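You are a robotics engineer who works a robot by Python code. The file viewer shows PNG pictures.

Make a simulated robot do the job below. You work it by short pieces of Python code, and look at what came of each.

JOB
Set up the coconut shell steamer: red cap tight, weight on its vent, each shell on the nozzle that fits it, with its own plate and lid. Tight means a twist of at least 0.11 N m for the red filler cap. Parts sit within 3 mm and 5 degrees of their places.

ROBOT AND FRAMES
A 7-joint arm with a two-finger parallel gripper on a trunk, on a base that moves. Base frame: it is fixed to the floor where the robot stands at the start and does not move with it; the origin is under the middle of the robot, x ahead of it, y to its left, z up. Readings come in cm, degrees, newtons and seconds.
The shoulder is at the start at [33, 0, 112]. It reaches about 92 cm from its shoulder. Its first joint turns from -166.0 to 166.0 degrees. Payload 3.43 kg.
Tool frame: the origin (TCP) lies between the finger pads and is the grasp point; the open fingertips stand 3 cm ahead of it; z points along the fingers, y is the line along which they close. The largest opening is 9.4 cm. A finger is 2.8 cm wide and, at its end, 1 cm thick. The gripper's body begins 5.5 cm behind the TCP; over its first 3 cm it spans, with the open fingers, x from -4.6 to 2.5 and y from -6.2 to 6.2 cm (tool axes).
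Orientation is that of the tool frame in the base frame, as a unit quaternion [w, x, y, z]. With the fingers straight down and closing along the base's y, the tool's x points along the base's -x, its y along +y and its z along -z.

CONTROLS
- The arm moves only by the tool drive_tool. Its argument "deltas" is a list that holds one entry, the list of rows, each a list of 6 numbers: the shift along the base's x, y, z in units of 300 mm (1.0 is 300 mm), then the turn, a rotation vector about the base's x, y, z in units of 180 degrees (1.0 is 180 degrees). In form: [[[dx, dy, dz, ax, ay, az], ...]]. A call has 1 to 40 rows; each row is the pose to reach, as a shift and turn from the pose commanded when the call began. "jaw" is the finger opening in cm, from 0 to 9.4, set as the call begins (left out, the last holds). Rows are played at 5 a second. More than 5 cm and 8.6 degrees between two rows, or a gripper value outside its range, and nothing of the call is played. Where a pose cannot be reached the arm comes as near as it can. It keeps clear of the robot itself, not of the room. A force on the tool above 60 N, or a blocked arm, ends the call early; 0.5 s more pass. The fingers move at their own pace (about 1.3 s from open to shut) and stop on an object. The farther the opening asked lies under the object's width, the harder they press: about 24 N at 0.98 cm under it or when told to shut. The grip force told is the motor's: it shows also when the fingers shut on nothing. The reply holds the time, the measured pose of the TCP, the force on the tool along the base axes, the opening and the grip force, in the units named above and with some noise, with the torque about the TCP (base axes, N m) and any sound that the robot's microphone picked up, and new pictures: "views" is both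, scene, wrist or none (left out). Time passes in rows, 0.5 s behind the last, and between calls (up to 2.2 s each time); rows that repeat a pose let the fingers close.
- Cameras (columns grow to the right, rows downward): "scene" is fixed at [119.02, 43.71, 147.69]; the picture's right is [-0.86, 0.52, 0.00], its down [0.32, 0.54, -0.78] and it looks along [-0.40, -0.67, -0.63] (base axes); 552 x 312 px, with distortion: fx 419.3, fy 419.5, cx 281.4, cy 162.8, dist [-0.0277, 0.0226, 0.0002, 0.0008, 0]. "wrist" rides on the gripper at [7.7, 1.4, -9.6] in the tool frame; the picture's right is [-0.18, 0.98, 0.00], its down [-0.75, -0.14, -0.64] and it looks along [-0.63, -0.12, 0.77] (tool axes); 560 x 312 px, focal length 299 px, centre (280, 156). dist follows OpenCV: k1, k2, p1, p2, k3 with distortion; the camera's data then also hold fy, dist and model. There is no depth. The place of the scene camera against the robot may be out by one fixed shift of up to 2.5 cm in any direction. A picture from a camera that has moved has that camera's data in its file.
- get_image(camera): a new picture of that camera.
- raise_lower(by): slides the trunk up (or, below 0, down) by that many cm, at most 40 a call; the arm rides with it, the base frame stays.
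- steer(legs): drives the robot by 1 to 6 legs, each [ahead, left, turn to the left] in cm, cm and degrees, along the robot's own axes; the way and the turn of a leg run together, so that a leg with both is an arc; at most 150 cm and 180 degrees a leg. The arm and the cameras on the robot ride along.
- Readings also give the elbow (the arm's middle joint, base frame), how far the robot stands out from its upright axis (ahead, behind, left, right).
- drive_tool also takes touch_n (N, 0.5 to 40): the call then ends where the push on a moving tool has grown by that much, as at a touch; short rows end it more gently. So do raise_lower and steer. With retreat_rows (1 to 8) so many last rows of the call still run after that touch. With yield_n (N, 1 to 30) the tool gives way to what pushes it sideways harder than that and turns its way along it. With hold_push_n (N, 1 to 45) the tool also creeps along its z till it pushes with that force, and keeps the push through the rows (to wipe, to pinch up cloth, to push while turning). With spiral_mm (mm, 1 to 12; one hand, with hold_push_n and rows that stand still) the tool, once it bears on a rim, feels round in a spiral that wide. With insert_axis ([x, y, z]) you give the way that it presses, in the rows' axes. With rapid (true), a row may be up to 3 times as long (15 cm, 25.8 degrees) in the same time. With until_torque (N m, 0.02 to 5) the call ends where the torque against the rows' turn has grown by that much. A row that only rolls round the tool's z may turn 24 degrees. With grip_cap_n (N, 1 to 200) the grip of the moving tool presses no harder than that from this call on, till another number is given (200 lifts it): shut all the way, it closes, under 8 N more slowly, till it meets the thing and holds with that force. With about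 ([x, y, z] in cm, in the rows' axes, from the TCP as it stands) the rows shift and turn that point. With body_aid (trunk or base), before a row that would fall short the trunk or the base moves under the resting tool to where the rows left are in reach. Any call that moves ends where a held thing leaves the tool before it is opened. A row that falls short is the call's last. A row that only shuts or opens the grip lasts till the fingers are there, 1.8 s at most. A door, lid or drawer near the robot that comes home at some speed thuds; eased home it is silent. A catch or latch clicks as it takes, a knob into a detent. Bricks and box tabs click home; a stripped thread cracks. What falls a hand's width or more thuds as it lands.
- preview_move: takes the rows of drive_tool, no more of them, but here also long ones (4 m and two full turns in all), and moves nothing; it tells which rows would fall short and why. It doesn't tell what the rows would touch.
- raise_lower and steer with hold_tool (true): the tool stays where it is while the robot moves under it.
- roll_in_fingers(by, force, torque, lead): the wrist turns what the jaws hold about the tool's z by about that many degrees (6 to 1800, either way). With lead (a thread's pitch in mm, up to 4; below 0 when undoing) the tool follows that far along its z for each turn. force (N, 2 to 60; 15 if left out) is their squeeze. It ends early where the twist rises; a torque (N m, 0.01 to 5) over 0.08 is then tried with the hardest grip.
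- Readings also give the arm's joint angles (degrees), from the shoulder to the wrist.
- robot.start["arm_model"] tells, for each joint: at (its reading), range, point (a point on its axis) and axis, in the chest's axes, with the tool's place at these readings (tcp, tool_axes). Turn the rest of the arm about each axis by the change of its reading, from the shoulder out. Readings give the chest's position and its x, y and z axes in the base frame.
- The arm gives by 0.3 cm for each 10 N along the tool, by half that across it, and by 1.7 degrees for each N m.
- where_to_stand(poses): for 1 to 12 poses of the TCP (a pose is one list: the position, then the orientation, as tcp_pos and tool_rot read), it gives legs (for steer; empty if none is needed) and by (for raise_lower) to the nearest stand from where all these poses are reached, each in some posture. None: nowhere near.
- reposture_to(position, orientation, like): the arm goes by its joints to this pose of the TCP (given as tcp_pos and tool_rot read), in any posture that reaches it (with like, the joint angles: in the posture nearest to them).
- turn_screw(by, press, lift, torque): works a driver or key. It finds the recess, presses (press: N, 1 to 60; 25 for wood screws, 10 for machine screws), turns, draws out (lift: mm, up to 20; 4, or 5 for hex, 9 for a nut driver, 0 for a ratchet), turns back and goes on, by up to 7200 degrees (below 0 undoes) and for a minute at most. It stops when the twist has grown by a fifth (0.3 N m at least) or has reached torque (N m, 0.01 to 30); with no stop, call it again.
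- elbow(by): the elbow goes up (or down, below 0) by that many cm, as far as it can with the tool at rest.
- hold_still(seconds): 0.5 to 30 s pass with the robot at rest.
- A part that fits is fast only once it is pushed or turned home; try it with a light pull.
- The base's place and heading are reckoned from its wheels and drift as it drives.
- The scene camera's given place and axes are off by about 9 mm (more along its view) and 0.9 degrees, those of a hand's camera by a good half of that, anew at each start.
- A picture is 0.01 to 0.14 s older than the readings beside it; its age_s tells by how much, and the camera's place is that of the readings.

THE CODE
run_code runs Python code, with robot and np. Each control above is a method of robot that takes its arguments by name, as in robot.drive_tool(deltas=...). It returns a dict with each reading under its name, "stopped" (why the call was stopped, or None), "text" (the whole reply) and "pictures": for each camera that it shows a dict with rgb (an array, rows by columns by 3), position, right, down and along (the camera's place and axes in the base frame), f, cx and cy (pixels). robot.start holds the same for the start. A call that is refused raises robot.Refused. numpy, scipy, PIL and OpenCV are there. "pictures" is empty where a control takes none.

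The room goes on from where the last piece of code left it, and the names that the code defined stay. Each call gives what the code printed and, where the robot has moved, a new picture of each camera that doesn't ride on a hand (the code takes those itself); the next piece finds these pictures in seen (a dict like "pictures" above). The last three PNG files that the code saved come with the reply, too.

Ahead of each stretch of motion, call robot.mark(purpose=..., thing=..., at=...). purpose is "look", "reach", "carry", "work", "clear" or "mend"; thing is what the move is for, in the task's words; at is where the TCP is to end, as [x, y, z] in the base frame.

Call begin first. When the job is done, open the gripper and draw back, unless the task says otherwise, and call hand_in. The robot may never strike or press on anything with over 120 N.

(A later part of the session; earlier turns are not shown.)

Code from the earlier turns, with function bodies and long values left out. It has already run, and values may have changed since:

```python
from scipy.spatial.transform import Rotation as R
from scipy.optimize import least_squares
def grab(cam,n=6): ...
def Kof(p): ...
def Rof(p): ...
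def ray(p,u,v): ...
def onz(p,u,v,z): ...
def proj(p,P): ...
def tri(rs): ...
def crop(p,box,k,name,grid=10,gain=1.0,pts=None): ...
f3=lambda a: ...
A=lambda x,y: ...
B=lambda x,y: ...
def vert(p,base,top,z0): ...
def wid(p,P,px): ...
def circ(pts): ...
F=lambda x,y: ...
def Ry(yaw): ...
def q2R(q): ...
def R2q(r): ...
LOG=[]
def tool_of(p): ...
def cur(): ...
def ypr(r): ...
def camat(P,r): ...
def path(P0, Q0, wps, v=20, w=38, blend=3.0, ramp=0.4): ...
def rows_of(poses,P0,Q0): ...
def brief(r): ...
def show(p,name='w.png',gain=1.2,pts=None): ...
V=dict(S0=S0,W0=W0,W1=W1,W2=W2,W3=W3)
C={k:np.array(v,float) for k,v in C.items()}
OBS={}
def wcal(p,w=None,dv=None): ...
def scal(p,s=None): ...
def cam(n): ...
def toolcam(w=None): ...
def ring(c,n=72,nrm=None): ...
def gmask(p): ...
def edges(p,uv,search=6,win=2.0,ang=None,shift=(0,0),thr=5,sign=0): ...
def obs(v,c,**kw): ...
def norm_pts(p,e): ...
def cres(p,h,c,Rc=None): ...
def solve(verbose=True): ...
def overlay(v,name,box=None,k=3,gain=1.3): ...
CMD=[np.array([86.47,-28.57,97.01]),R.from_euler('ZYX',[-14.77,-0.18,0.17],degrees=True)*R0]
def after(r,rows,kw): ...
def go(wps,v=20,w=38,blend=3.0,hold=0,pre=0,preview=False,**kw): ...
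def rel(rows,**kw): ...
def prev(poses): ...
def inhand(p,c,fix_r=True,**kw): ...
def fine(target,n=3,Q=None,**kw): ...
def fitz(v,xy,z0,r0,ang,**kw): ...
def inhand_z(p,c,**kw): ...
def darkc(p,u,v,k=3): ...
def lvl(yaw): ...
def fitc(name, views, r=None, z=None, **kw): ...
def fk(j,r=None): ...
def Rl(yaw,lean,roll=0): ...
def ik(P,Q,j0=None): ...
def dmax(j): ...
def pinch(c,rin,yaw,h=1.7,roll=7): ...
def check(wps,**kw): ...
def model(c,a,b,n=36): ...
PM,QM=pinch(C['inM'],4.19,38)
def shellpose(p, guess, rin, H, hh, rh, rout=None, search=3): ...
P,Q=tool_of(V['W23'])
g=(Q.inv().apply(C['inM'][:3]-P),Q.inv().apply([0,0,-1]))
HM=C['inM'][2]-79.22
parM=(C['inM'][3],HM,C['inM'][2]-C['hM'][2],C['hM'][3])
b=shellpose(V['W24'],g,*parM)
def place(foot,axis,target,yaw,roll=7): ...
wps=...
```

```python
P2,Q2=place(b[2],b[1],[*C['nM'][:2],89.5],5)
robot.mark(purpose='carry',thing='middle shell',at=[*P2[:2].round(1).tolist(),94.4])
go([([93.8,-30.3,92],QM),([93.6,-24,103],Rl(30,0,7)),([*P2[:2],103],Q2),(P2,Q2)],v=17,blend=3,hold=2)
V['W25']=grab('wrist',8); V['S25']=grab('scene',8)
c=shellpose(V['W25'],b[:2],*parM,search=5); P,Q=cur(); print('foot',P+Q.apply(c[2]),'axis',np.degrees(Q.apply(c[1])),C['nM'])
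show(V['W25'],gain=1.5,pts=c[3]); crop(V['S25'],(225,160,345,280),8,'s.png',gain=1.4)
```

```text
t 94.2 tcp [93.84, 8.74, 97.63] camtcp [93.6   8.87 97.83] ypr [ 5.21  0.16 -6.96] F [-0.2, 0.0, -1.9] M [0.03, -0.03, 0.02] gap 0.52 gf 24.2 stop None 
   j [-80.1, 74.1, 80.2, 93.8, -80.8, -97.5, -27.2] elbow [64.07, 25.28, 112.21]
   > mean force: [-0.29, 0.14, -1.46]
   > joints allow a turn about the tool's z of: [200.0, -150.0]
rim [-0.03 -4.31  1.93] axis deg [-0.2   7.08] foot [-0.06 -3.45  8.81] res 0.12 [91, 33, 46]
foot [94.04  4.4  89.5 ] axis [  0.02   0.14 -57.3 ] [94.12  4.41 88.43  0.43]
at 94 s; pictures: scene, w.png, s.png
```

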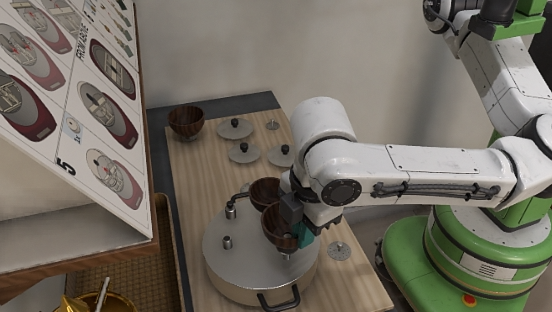

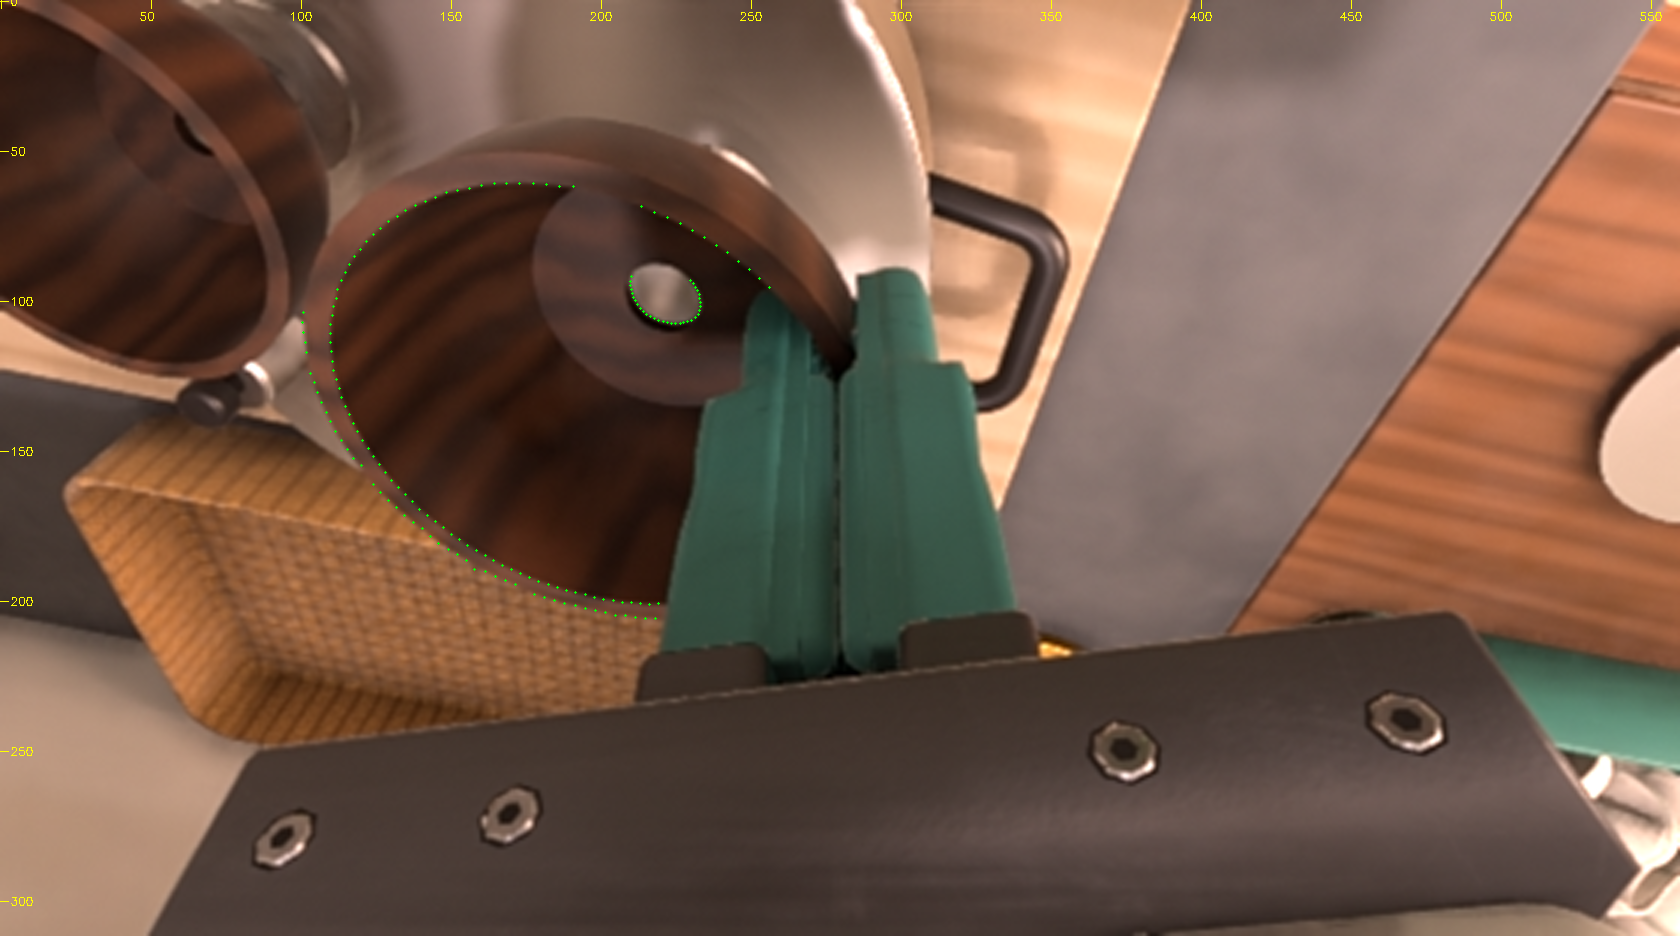

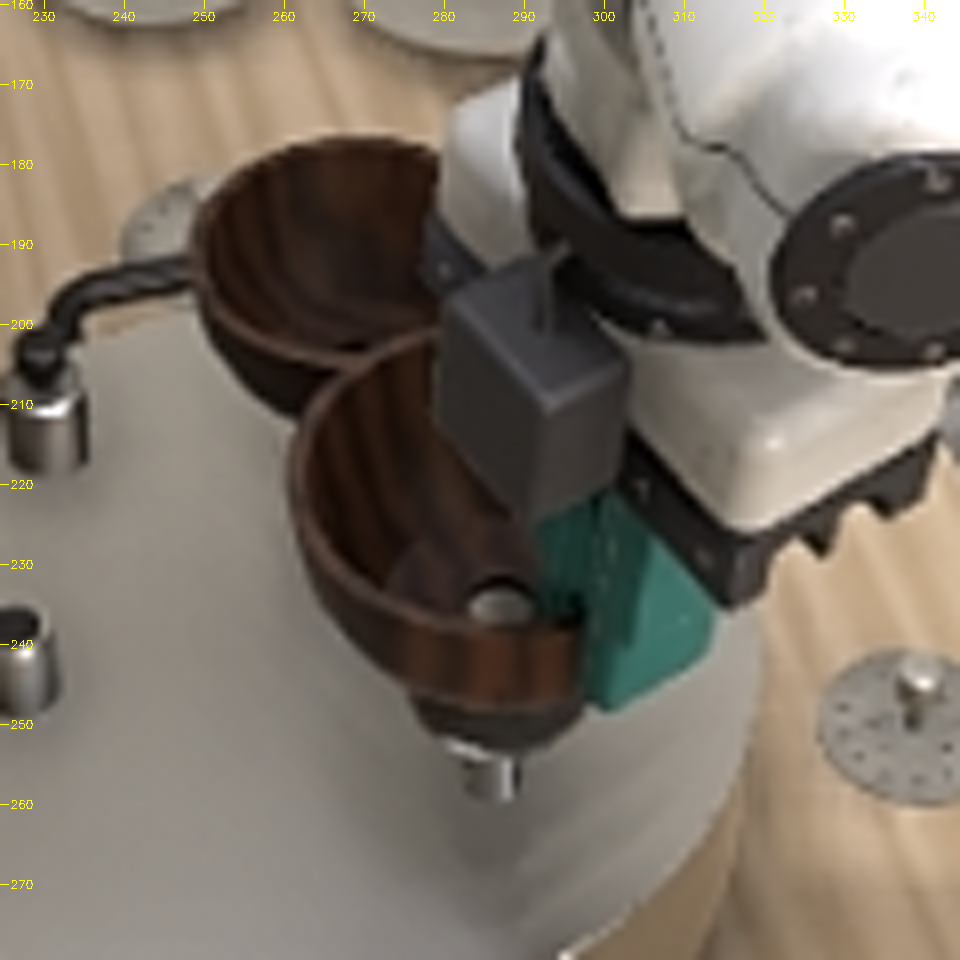

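```python
off=c[2]+[0,.06,-.04]
P,Q=cur()
r=fine(np.r_[C['nM'][:2]-[.04,0],85.85]-Q.apply(off),n=11,touch_n=3.5)
V['W26']=grab('wrist',6); c=shellpose(V['W26'],b[:2],*parM,search=4); P,Q=cur(); print('foot',P+Q.apply(off),P+Q.apply(c[2]),'axis',np.degrees(Q.apply(c[1])))
show(V['W26'],gain=1.5)
```

```text
t 97.3 tcp [93.77, 8.71, 94.52] camtcp [93.78  8.94 94.52] ypr [ 5.2   0.15 -6.94] F [0.6, 0.1, -0.7] M [0.02, -0.04, 0.01] gap 0.52 gf 24.0 stop stopped in row 12: the force on the tool changed by as much as was asked; the commanded pose now lies on the row's line, as far along as the tool got 
   j [-80.5, 71.6, 82.8, 92.8, -78.1, -94.9, -25.9] elbow [63.76, 24.78, 111.06]
   > joints allow a turn about the tool's z of: [190.0, -150.0]
   > stopped in row 12: the force on the tool changed by as much as was asked; the commanded pose now lies on the row's line, as far along as the tool got
rim [-0.02 -4.28  1.88] axis deg [-0.07  6.98] foot [-0.03 -3.44  8.77] res 0.13 [92, 23, 49]
foot [94.22  4.53 86.22] [94.2   4.48 86.23] axis [ -0.09   0.06 -57.3 ]
at 97 s; pictures: scene, w.png
```

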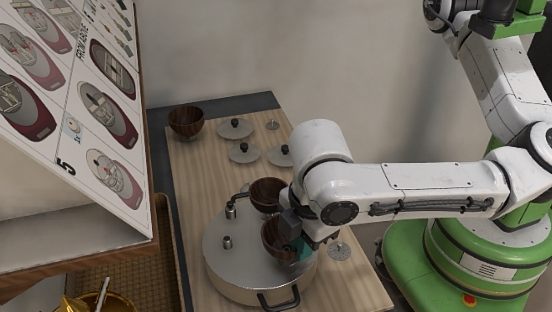

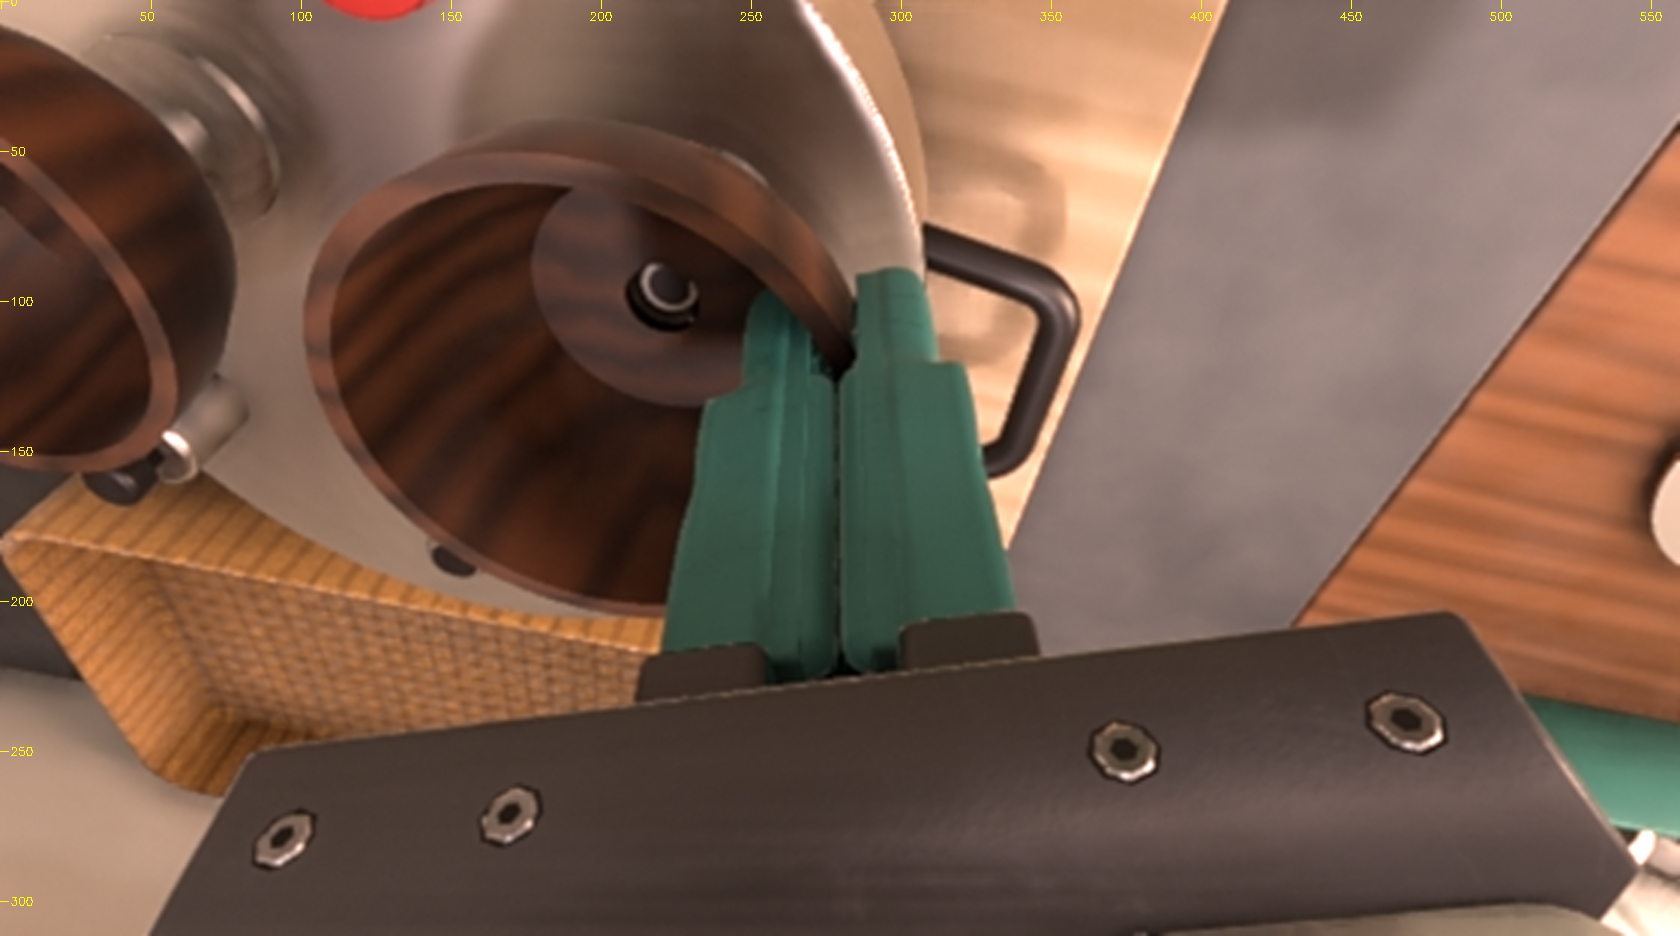

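```python
C['inL']=np.array([93.1,-50.0,86.6,4.7]);C['nL']=np.r_[onz(cam('S0'),*B(333,464),88.45),.62];print(C['nL'], 3*C['pot'][:2]-C['nS'][:2]-C['nM'][:2])
PL,QL=pinch(C['inL'],4.7,45,roll=6.8)
P,Q=cur()
mid=(np.array([92.5,-12,100]),Rl(20,0,7)); print(proj(camat(*mid),C['nL'][:3]))
mid2=(np.array([92.8,-4,100]),Rl(18,0,7)); print(proj(camat(*mid2),C['nL'][:3]))
wps=[(P-Q.apply([0,0,5.3]),Q),mid2,(PL-QL.apply([0,0,9]),QL),(PL,QL)]
check(wps);go(wps,preview=True)
```

```text
[102.38  -3.5   88.45   0.62] [102.41  -3.47]
[[367.32 168.82]]
[[287.12 149.66]]
[[ 93.2  93.2  94.1  95.5  96.9  98.2  99.3 100.3 101.2 102.  102.7 103.3 103.9 104.5 105.  105.6 106.  106.4 106.7 106.8]
 [115.8 118.6 120.2 120.2 120.3 120.3 120.  119.7 119.4 119.1 118.8 118.6 118.3 118.  117.7 117.4 115.7 112.1 109.2 108.2]
 [ 95.5  98.2  99.8  99.9  99.9  99.9  99.7  99.4  99.1  98.8  98.5  98.2  97.9  97.6  97.3  97.   95.4  91.7  88.9  87.9]
 [111.4 112.8 113.4 113.  112.7 112.4 112.1 111.8 111.6 111.5 111.4 111.4 111.4 111.5 111.8 112.1 111.6 109.9 108.6 108.2]]
20 every row is in reach
at 97 s; pictures: scene
```

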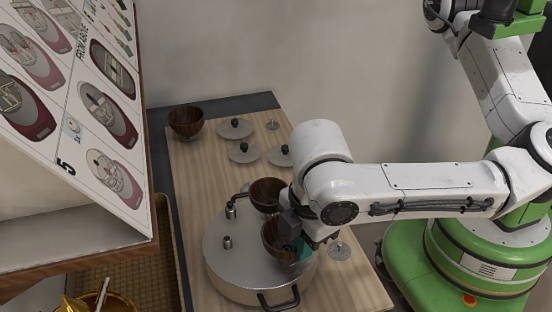

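```python
robot.mark(purpose='clear',thing='middle shell',at=(P-Q.apply([0,0,5.3])).round(1).tolist())
r=rel([[0,0,0]],jaw=2.4); CMD[:]=cur(); P,Q=CMD
robot.mark(purpose='reach',thing='large shell',at=PL.round(1).tolist())
go([(P-Q.apply([0,0,5.3]),Q),(PL-QL.apply([0,0,9]),QL),(PL-QL.apply([0,0,3.8]),QL)],blend=2.5,hold=1)
V['W27']=grab('wrist',8)
fitc('inL',['W27'],search=4,sign=1,thr=2)
C['hL']=np.r_[C['inL'][:2],81.56,.9]; fitc('hL',['W27'],z=81.6,search=4,sign=-1,thr=3,ang=[(-30,210)])
overlay('W27','w.png',gain=1.6);print(dmax(LOG[-1][0]['joint angles']))
```

```text
t 98.0 tcp [93.79, 8.73, 94.49] camtcp [93.81  8.96 94.49] ypr [ 5.21  0.16 -6.95] F [0.8, -1.0, 0.2] M [0.01, 0.01, -0.04] gap 2.43 gf 0.2 stop None 
   j [-80.5, 71.6, 82.8, 92.7, -78.1, -94.8, -25.8] elbow [63.76, 24.78, 111.06]
   > mean force: [0.12, 0.26, 0.08]
   > joints allow a turn about the tool's z of: [190.0, -150.0]
t 102.3 tcp [89.17, -46.43, 91.57] camtcp [ 89.16 -46.27  91.74] ypr [44.93  0.05 -6.41] F [0.0, 0.8, 0.4] M [0.02, -0.04, 0.0] gap 2.43 gf 0.0 stop None 
   j [-7.8, 68.9, 77.4, 79.2, -63.3, -92.1, -122.1] elbow [82.92, -11.96, 109.57]
   > joints allow a turn about the tool's z of: [300.0, -70.0]
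inL [ 93.07 -49.9   86.76   4.67] 0.19 [30, 25, 49]
hL [ 93.17 -49.91  81.6    0.94] 0.1 [45]
(np.float64(106.54662767949426), np.float64(111.97332281562909), array([ 83.35, -12.08, 109.46]))
at 102 s; pictures: scene, w.png
```

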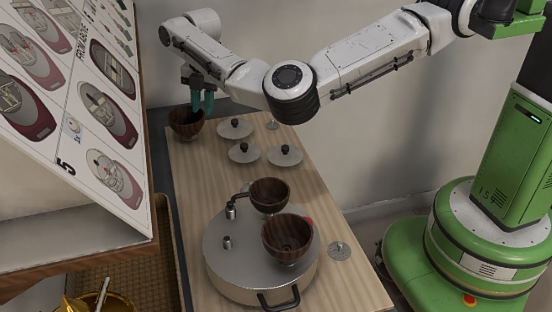

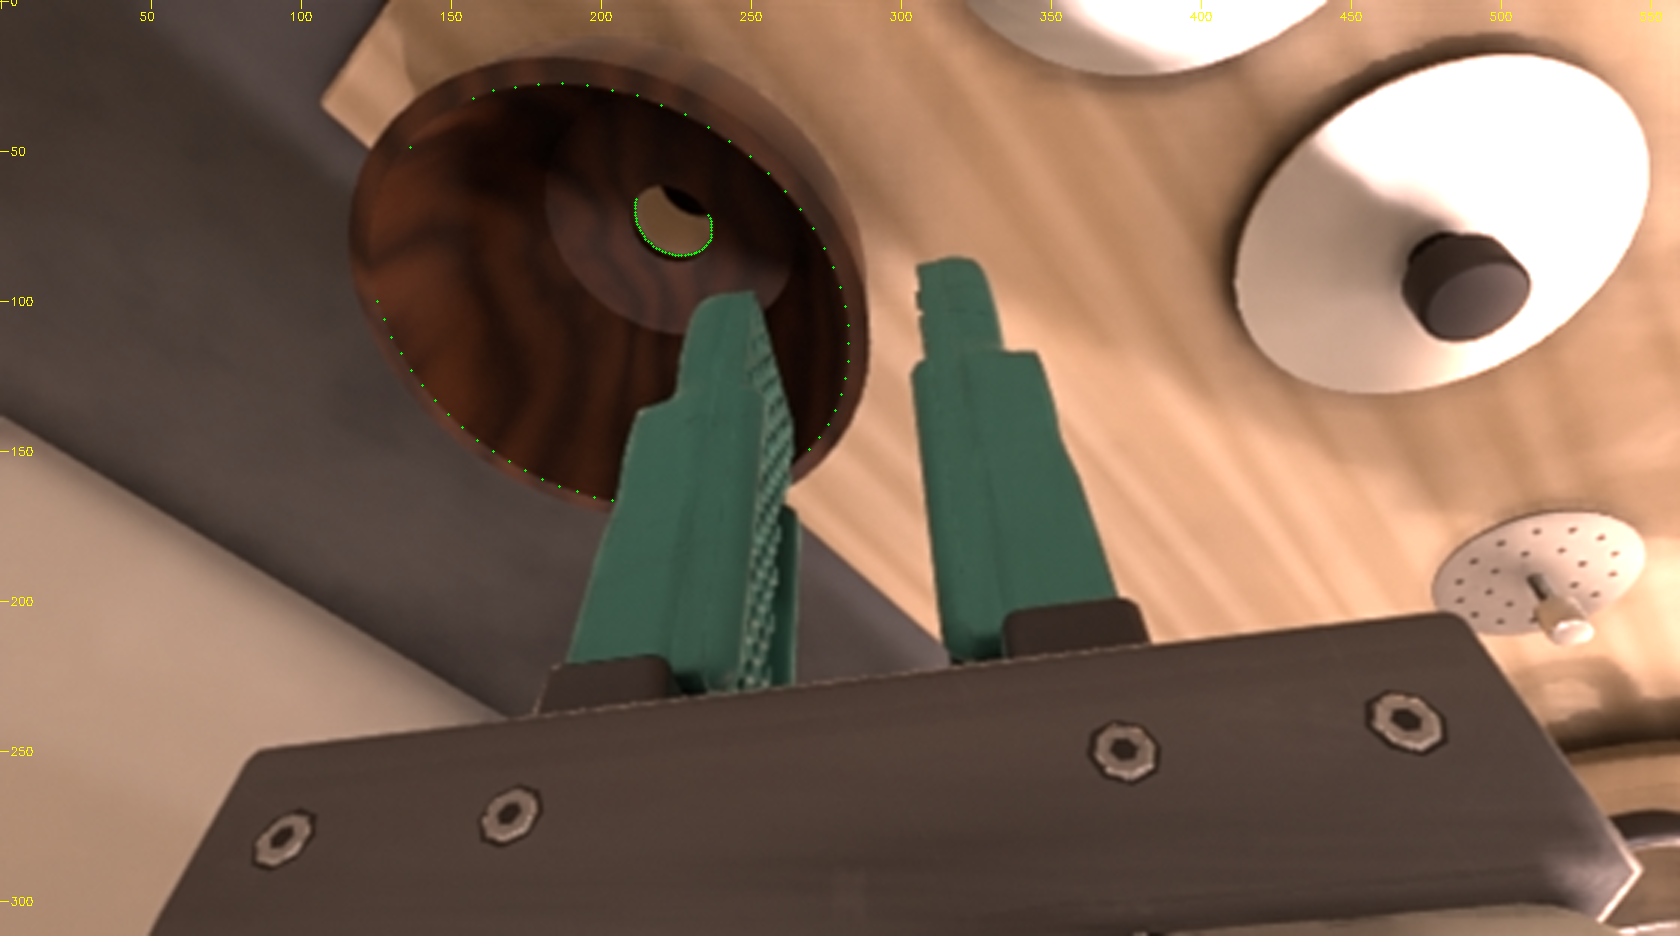

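```python
C['inL']=np.array([93.11,-49.92,86.68,4.7])
PL,QL=pinch(C['inL'],4.7,45,roll=6.8)
P,Q=cur(); CMD[0]=(CMD[0]+P)/2; CMD[1]=Q
go([(PL,QL)],v=8,hold=1)
V['W28']=grab('wrist',8)
r=rel([[0,0,0]],jaw=0)
V['W29']=grab('wrist',8)
for k in [('W21','inL'),('W3','inL')]: OBS.pop(k)
fitc('inL',['W27','W28'],search=2,sign=1,thr=2,r=4.71);fitc('hL',['W27','W28'],z=81.58,search=3,sign=-1,thr=3,ang=[(-30,210)])
P,Q=tool_of(V['W28']); g=(Q.inv().apply(C['inL'][:3]-P),Q.inv().apply([0,0,-1])); HL=C['inL'][2]-79.22
print('expected',g[0],np.degrees(g[1][:2]),g[0]+g[1]*HL)
parL=(C['inL'][3],HL,C['inL'][2]-C['hL'][2],C['hL'][3])
a=shellpose(V['W28'],g,*parL);b=shellpose(V['W29'],g,*parL)
show(V['W29'],gain=1.8,pts=b[3])
P2,Q2=place(b[2],b[1],[102.4,-3.49,86.1],10)
wps=[(PL+[-.2,.2,5],QL),([91.5,-32,104],Rl(36,0,7)),([*P2[:2],104],Q2),(P2,Q2)]
check(wps);go(wps,preview=True)
```

```text
t 103.7 tcp [89.51, -46.63, 87.94] camtcp [ 89.49 -46.63  88.03] ypr [45.   -0.06 -7.  ] F [0.2, -0.2, 0.0] M [0.01, -0.01, -0.01] gap 2.43 gf 0.0 stop None 
   j [-7.6, 66.5, 79.5, 76.5, -61.1, -88.0, -120.7] elbow [82.76, -12.33, 107.82]
   > joints allow a turn about the tool's z of: [290.0, -90.0]
t 104.8 tcp [89.47, -46.59, 87.98] camtcp [ 89.45 -46.58  88.07] ypr [45.01 -0.02 -7.03] F [0.0, 0.6, 1.4] M [-0.01, 0.02, 0.01] gap 0.51 gf 24.1 stop None 
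   j [-7.7, 66.4, 79.5, 76.7, -61.0, -88.1, -120.8] elbow [82.79, -12.14, 107.92]
   > mean force: [0.16, -0.07, 0.23]
   > joints allow a turn about the tool's z of: [290.0, -90.0]
inL [ 93.08 -50.02  86.72   4.71] 0.36 [47, 53]
hL [ 93.22 -49.98  81.58   0.89] 0.49 [45, 47]
expected [-0.14 -4.74  1.9 ] [0.06 6.98] [-0.13 -3.83  9.35]
rim [-0.13 -4.76  1.9 ] axis deg [-0.01  6.78] foot [-0.13 -3.87  9.36] res 0.18 [108, 32, 41]
rim [-0.17 -4.91  2.09] axis deg [-0.65  6.41] foot [-0.26 -4.07  9.54] res 0.26 [79, 32, 52]
[[106.7 106.6 106.4 106.1 105.8 105.5 105.3 105.4 105.5 105.5 105.4 105.1 104.8 104.4 103.8 103.4 103.1 103.  102.9]
 [109.3 112.2 115.1 117.5 119.9 122.3 124.  124.4 124.4 124.4 124.4 124.4 124.4 124.4 124.4 123.  119.4 116.5 115.5]
 [ 89.   91.8  94.7  97.1  99.5 101.9 103.7 104.  104.  104.  104.  104.  104.  104.  104.  102.7  99.1  96.1  95.1]
 [108.3 109.7 110.8 111.7 112.6 113.6 114.3 114.3 114.1 114.  114.  114.2 114.4 114.7 115.1 114.8 112.9 111.3 110.8]]
19 every row is in reach
at 105 s; pictures: scene, w.png
```

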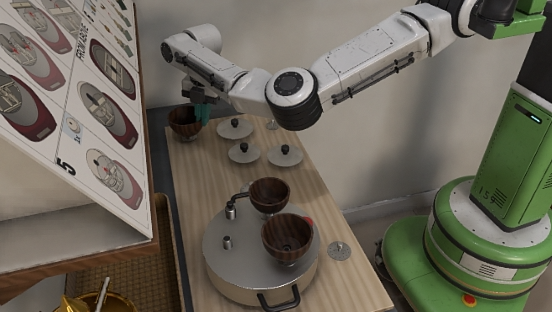

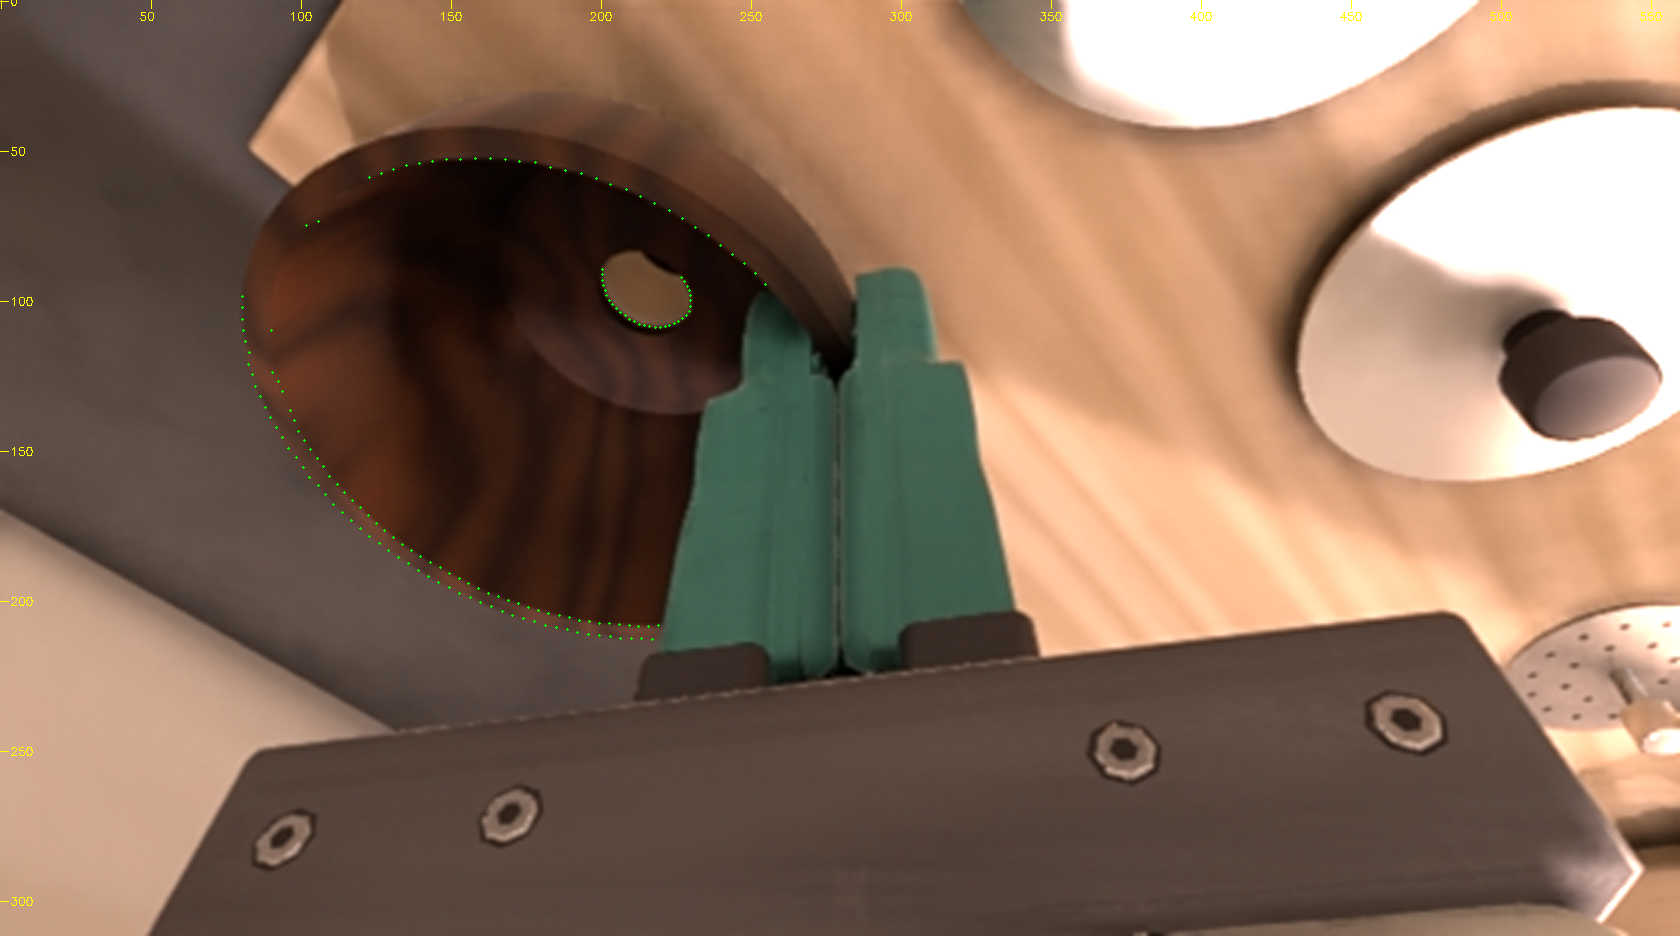

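```python
P2,Q2=place(np.array([-.15,-3.92,9.4]),a[1],[102.4,-3.49,89.6],4)
robot.mark(purpose='carry',thing='large shell',at=[*P2[:2].round(1).tolist(),95.0])
go([(PL+[-.2,.2,5],QL),([91.5,-32,104],Rl(35,0,7)),([*P2[:2],104],Q2),(P2,Q2)],v=17,blend=3,hold=2)
V['W30']=grab('wrist',10); V['S30']=grab('scene',8)
c=shellpose(V['W30'],a[:2],*parL,search=5); P,Q=cur(); print('foot',P+Q.apply(c[2]),'axis',np.degrees(Q.apply(c[1])),C['nL'])
show(V['W30'],gain=1.5,pts=c[3]); crop(V['S30'],(180,160,300,280),8,'s.png',gain=1.4,pts=np.r_[proj(cam('S30'),ring([*(P+Q.apply(c[2])),2.3])),proj(cam('S30'),ring([*(P+Q.apply(c[0])),5.12]))])
```

```text
t 109.5 tcp [101.83, 1.33, 98.46] camtcp [101.81   1.23  98.53] ypr [ 4.33  0.07 -7.06] F [0.0, -0.1, -1.8] M [0.04, 0.04, 0.02] gap 0.51 gf 23.9 stop None 
   j [-63.2, 76.1, 78.1, 80.3, -80.3, -95.7, -29.5] elbow [73.05, 19.92, 114.03]
   > mean force: [-0.04, -0.05, -1.19]
   > joints allow a turn about the tool's z of: [200.0, -150.0]
rim [-0.16 -4.92  2.09] axis deg [-0.58  6.79] foot [-0.23 -4.03  9.54] res 0.24 [98, 33, 48]
foot [102.42  -3.91  89.56] axis [  0.52  -0.21 -57.29] [102.38  -3.5   88.45   0.62]
at 110 s; pictures: scene, w.png, s.png
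```

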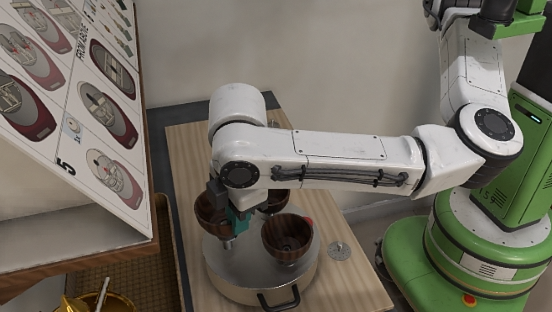

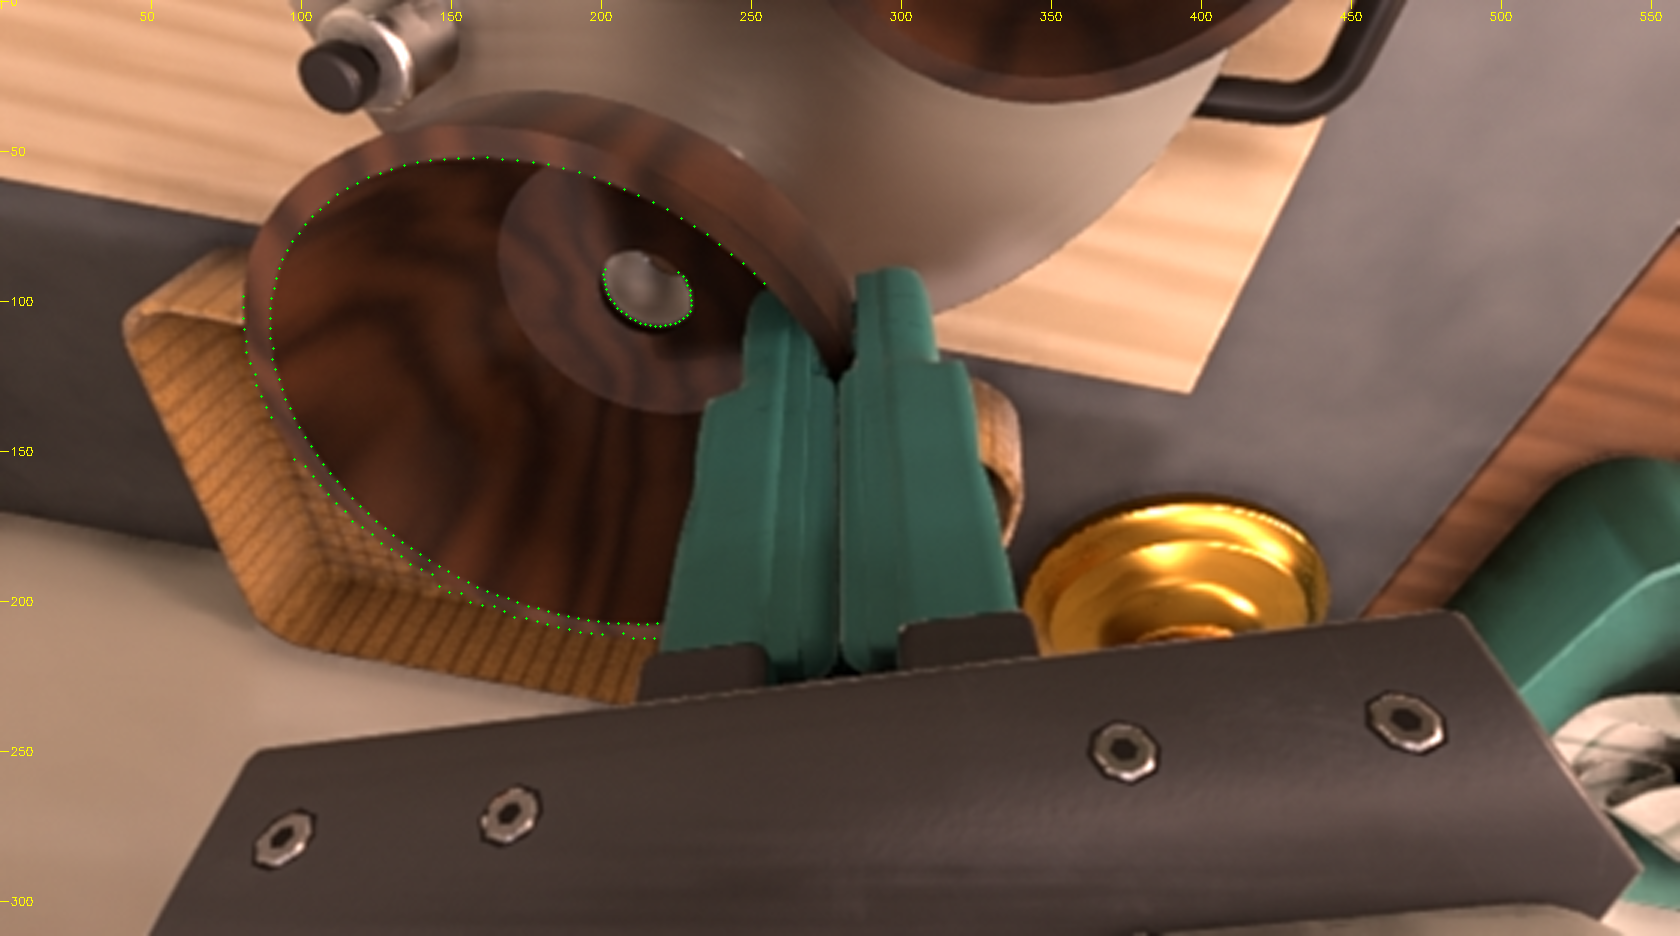

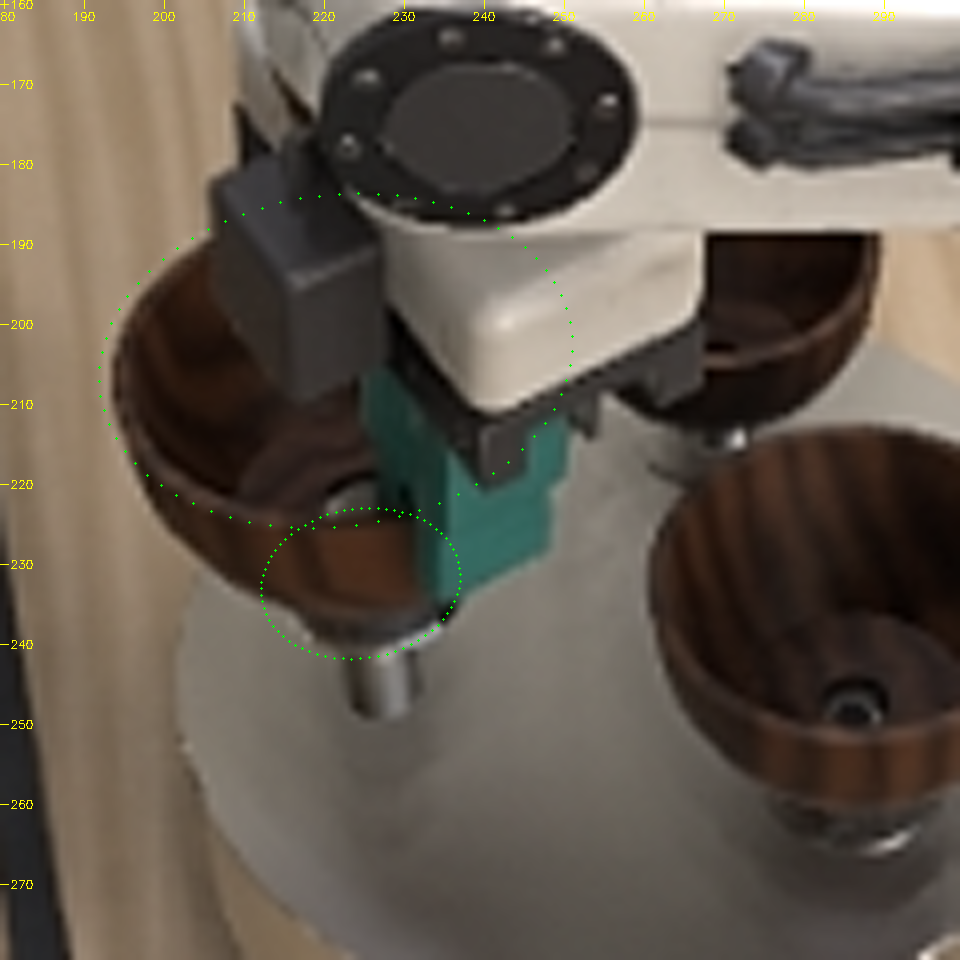

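```python
print(P2,CMD[0])
tc=toolcam(); P,Q=cur(); p=V['W30']; sc=cam('S30'); c0,n0=c[0],c[1]
Ein=edges(p,proj(tc,ring([*c0,4.71],144,n0)),sign=1,thr=2,search=1)
Eh=edges(p,proj(tc,ring([*(c0+n0*5.14),.89],48,n0)),sign=-1,thr=3,search=1,ang=[(-30,210)])
Eo=edges(p,proj(tc,ring([*c0,5.13],144,n0)),thr=4,search=1,ang=[(60,200)])
Ef=edges(p,proj(tc,ring([*(c0+n0*4.85),3.0],96,n0)),thr=2,search=3,sign=-1,ang=[(60,250)])
Es=edges(V['S30'],proj(sc,ring([*(P+Q.apply(c0)),5.05],144)),sign=1,search=1.5,ang=[(160,220)])
Hs=[norm_pts(tc,e) for e in (Ein,Eh,Eo,Ef)]+[norm_pts(sc,Es)]
P29,Q29=tool_of(V['W29'])
def f(x):
    n=np.r_[x[3:5],1];n=n/np.linalg.norm(n);Rc=R.align_vectors([n],[[0,0,1]])[0].as_matrix();rin,ro,H,rf,rh=x[5:]
    ft=x[:3]+n*H
    return np.r_[cres(tc,Hs[0],np.r_[x[:3],rin],Rc),cres(tc,Hs[1],np.r_[ft-n*2.36,rh],Rc),cres(tc,Hs[2],np.r_[x[:3]+.03*n,ro],Rc),cres(tc,Hs[3],np.r_[ft-n*2.65,rf],Rc)*.5,cres(sc,Hs[4],np.r_[P+Q.apply(x[:3]),ro]),((P29+Q29.apply(ft))[2]-79.22)/.05,(H-7.45)/.1]
o=least_squares(f,np.r_[c0,n0[:2],4.7,5.1,7.45,3,.9],loss='soft_l1',f_scale=.5);x=o.x;n=np.r_[x[3:5],1];n/=np.linalg.norm(n);ft=x[:3]+n*x[7]
print(x,np.degrees(n[:2]),ft,np.median(abs(o.fun)),np.median(o.fun[-2-len(Es):-2]),'world',P+Q.apply(ft),np.degrees(Q.apply(n)))
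# how far did the bore move in the picture when the fingers closed?
for v in ('W28','W29','W30'):
    e=edges(V[v],proj(tc,ring([*(c0+n0*5.14),.89],48,n0)),sign=-1,thr=3,search=4,ang=[(-30,210)]);h=norm_pts(tc,e);Rc=R.align_vectors([n],[[0,0,1]])[0].as_matrix()
    print(v,least_squares(lambda y:cres(tc,h,np.r_[y[:2],7.05,y[2]],Rc),[0,-4.2,.9]).x)
crop(V['S30'],(185,190,260,260),12,'s.png',gain=1.6,pts=np.r_[Es,proj(sc,ring([*(P+Q.apply(ft)),2.3])),proj(sc,ring([*C['nL'][:2],86.15,.85],24))]);show(p,gain=1.6,pts=Ef)
```

```text
[101.9    1.49  98.47] [101.9    1.49  98.47]
[-0.   -4.78  1.84 -0.01  0.12  4.63  5.06  7.36  2.98  0.91] [-0.33  7.01] [-0.04 -3.88  9.15] 0.11995261810493474 -0.5029363710428143 world [102.22  -3.72  89.93] [  0.26  -0.01 -57.3 ]
W28 [-0.23 -4.24  0.9 ]
W29 [-0.21 -4.28  0.9 ]
W30 [-0.19 -4.25  0.91]
at 110 s; pictures: s.png, w.png
```

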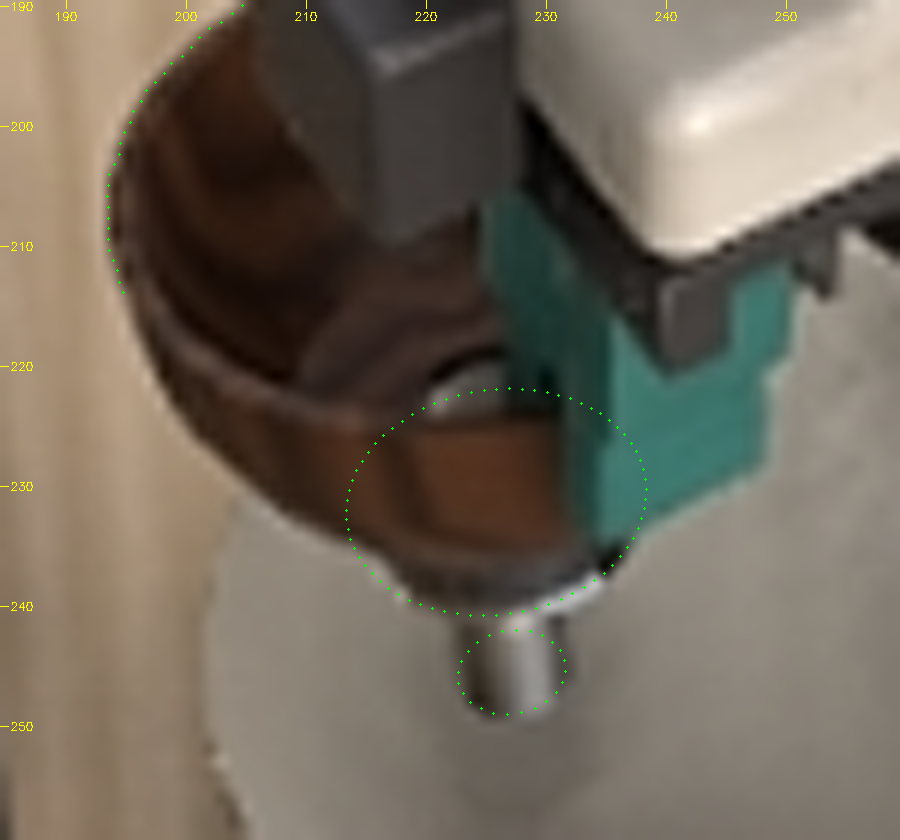

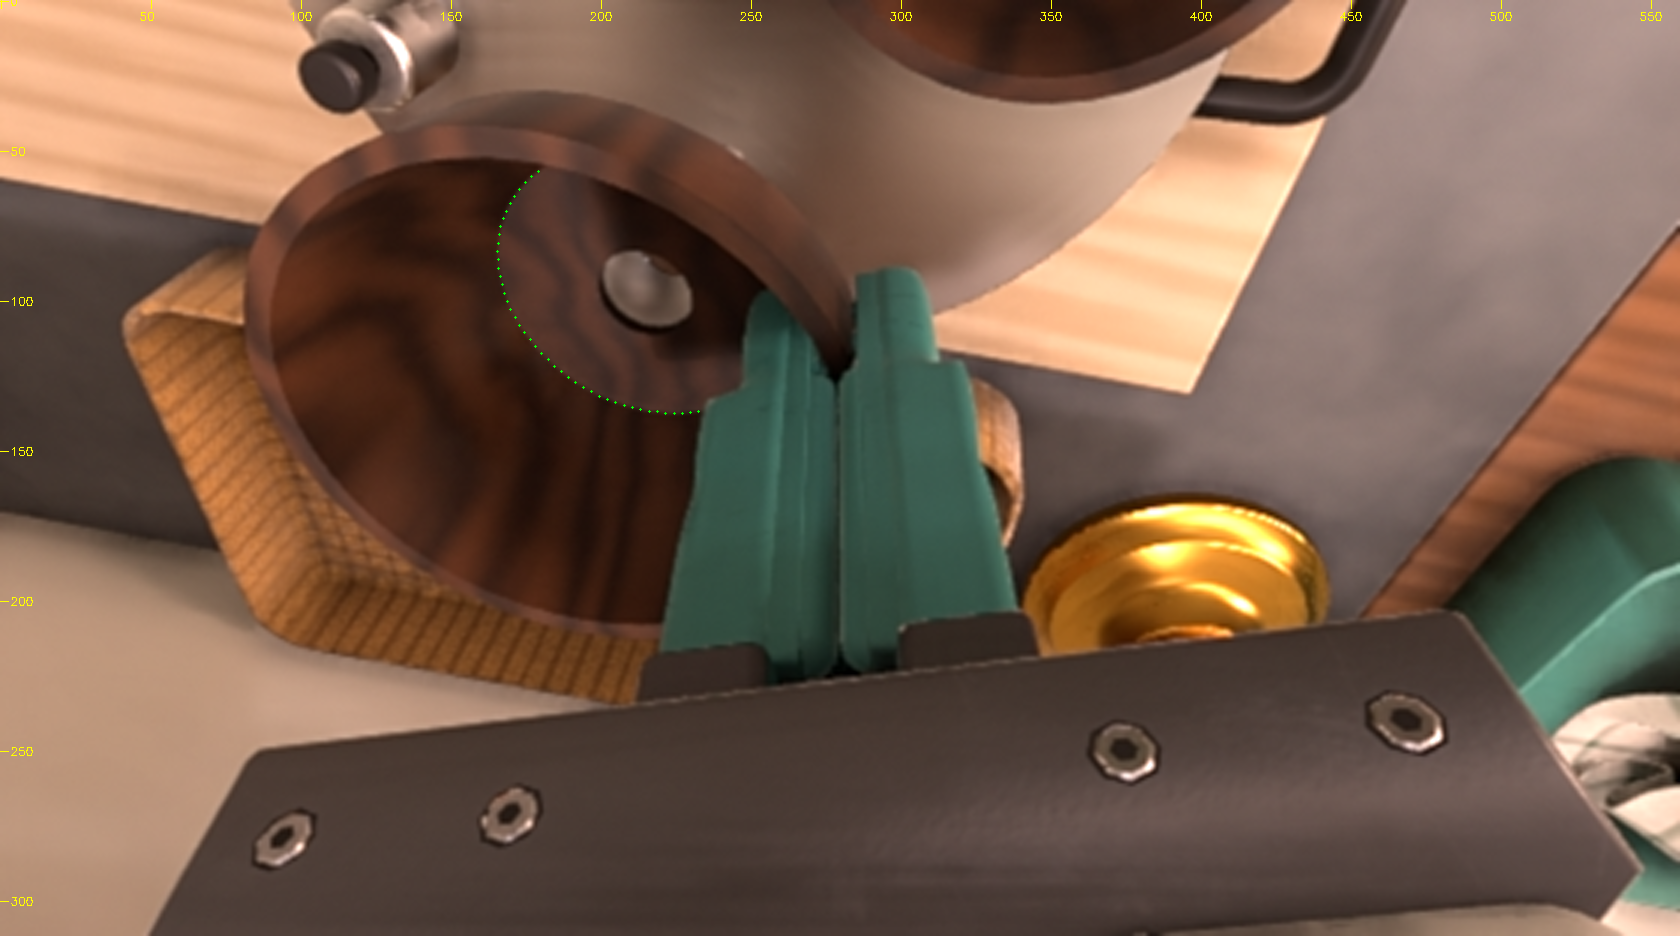

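```python
off=np.array([-.10,-3.91,9.32]); NL=np.array([102.39,-3.49])
r=rel([[.04,.08,-.3],[.07,.17,-.7],[.08,.2,-.95]])
P,Q=cur(); print('foot',P+Q.apply(off))
d=np.r_[(NL-(P+Q.apply(off))[:2])*.7,85.8-(P+Q.apply(off))[2]]
r=fine(P+d,n=9,touch_n=3.5)
V['W31']=grab('wrist',6); P,Q=cur(); print('foot',P+Q.apply(off))
show(V['W31'],gain=1.5)
```

```text
t 110.5 tcp [101.96, 1.56, 97.38] camtcp [101.9    1.49  97.64] ypr [ 3.87  0.12 -7.02] F [0.1, 0.5, -0.2] M [0.06, 0.0, 0.0] gap 0.51 gf 23.8 stop None 
   j [-63.3, 75.3, 78.5, 79.7, -79.6, -95.1, -28.3] elbow [73.11, 19.46, 113.33]
   > joints allow a turn about the tool's z of: [200.0, -150.0]
foot [102.32  -3.51  88.87]
t 113.1 tcp [101.92, 1.45, 94.91] camtcp [101.9    1.57  94.95] ypr [ 3.85  0.22 -7.01] F [0.3, -0.3, -0.8] M [-0.02, 0.03, -0.02] gap 0.51 gf 24.5 stop stopped in row 10: the force on the tool changed by as much as was asked; the commanded pose now lies on the row's line, as far along as the tool got 
   j [-63.3, 73.0, 79.4, 78.9, -77.5, -93.6, -27.4] elbow [73.05, 19.12, 112.11]
   > joints allow a turn about the tool's z of: [200.0, -150.0]
   > stopped in row 10: the force on the tool changed by as much as was asked; the commanded pose now lies on the row's line, as far along as the tool got
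foot [102.3   -3.43  86.18]
at 113 s; pictures: scene, w.png
```

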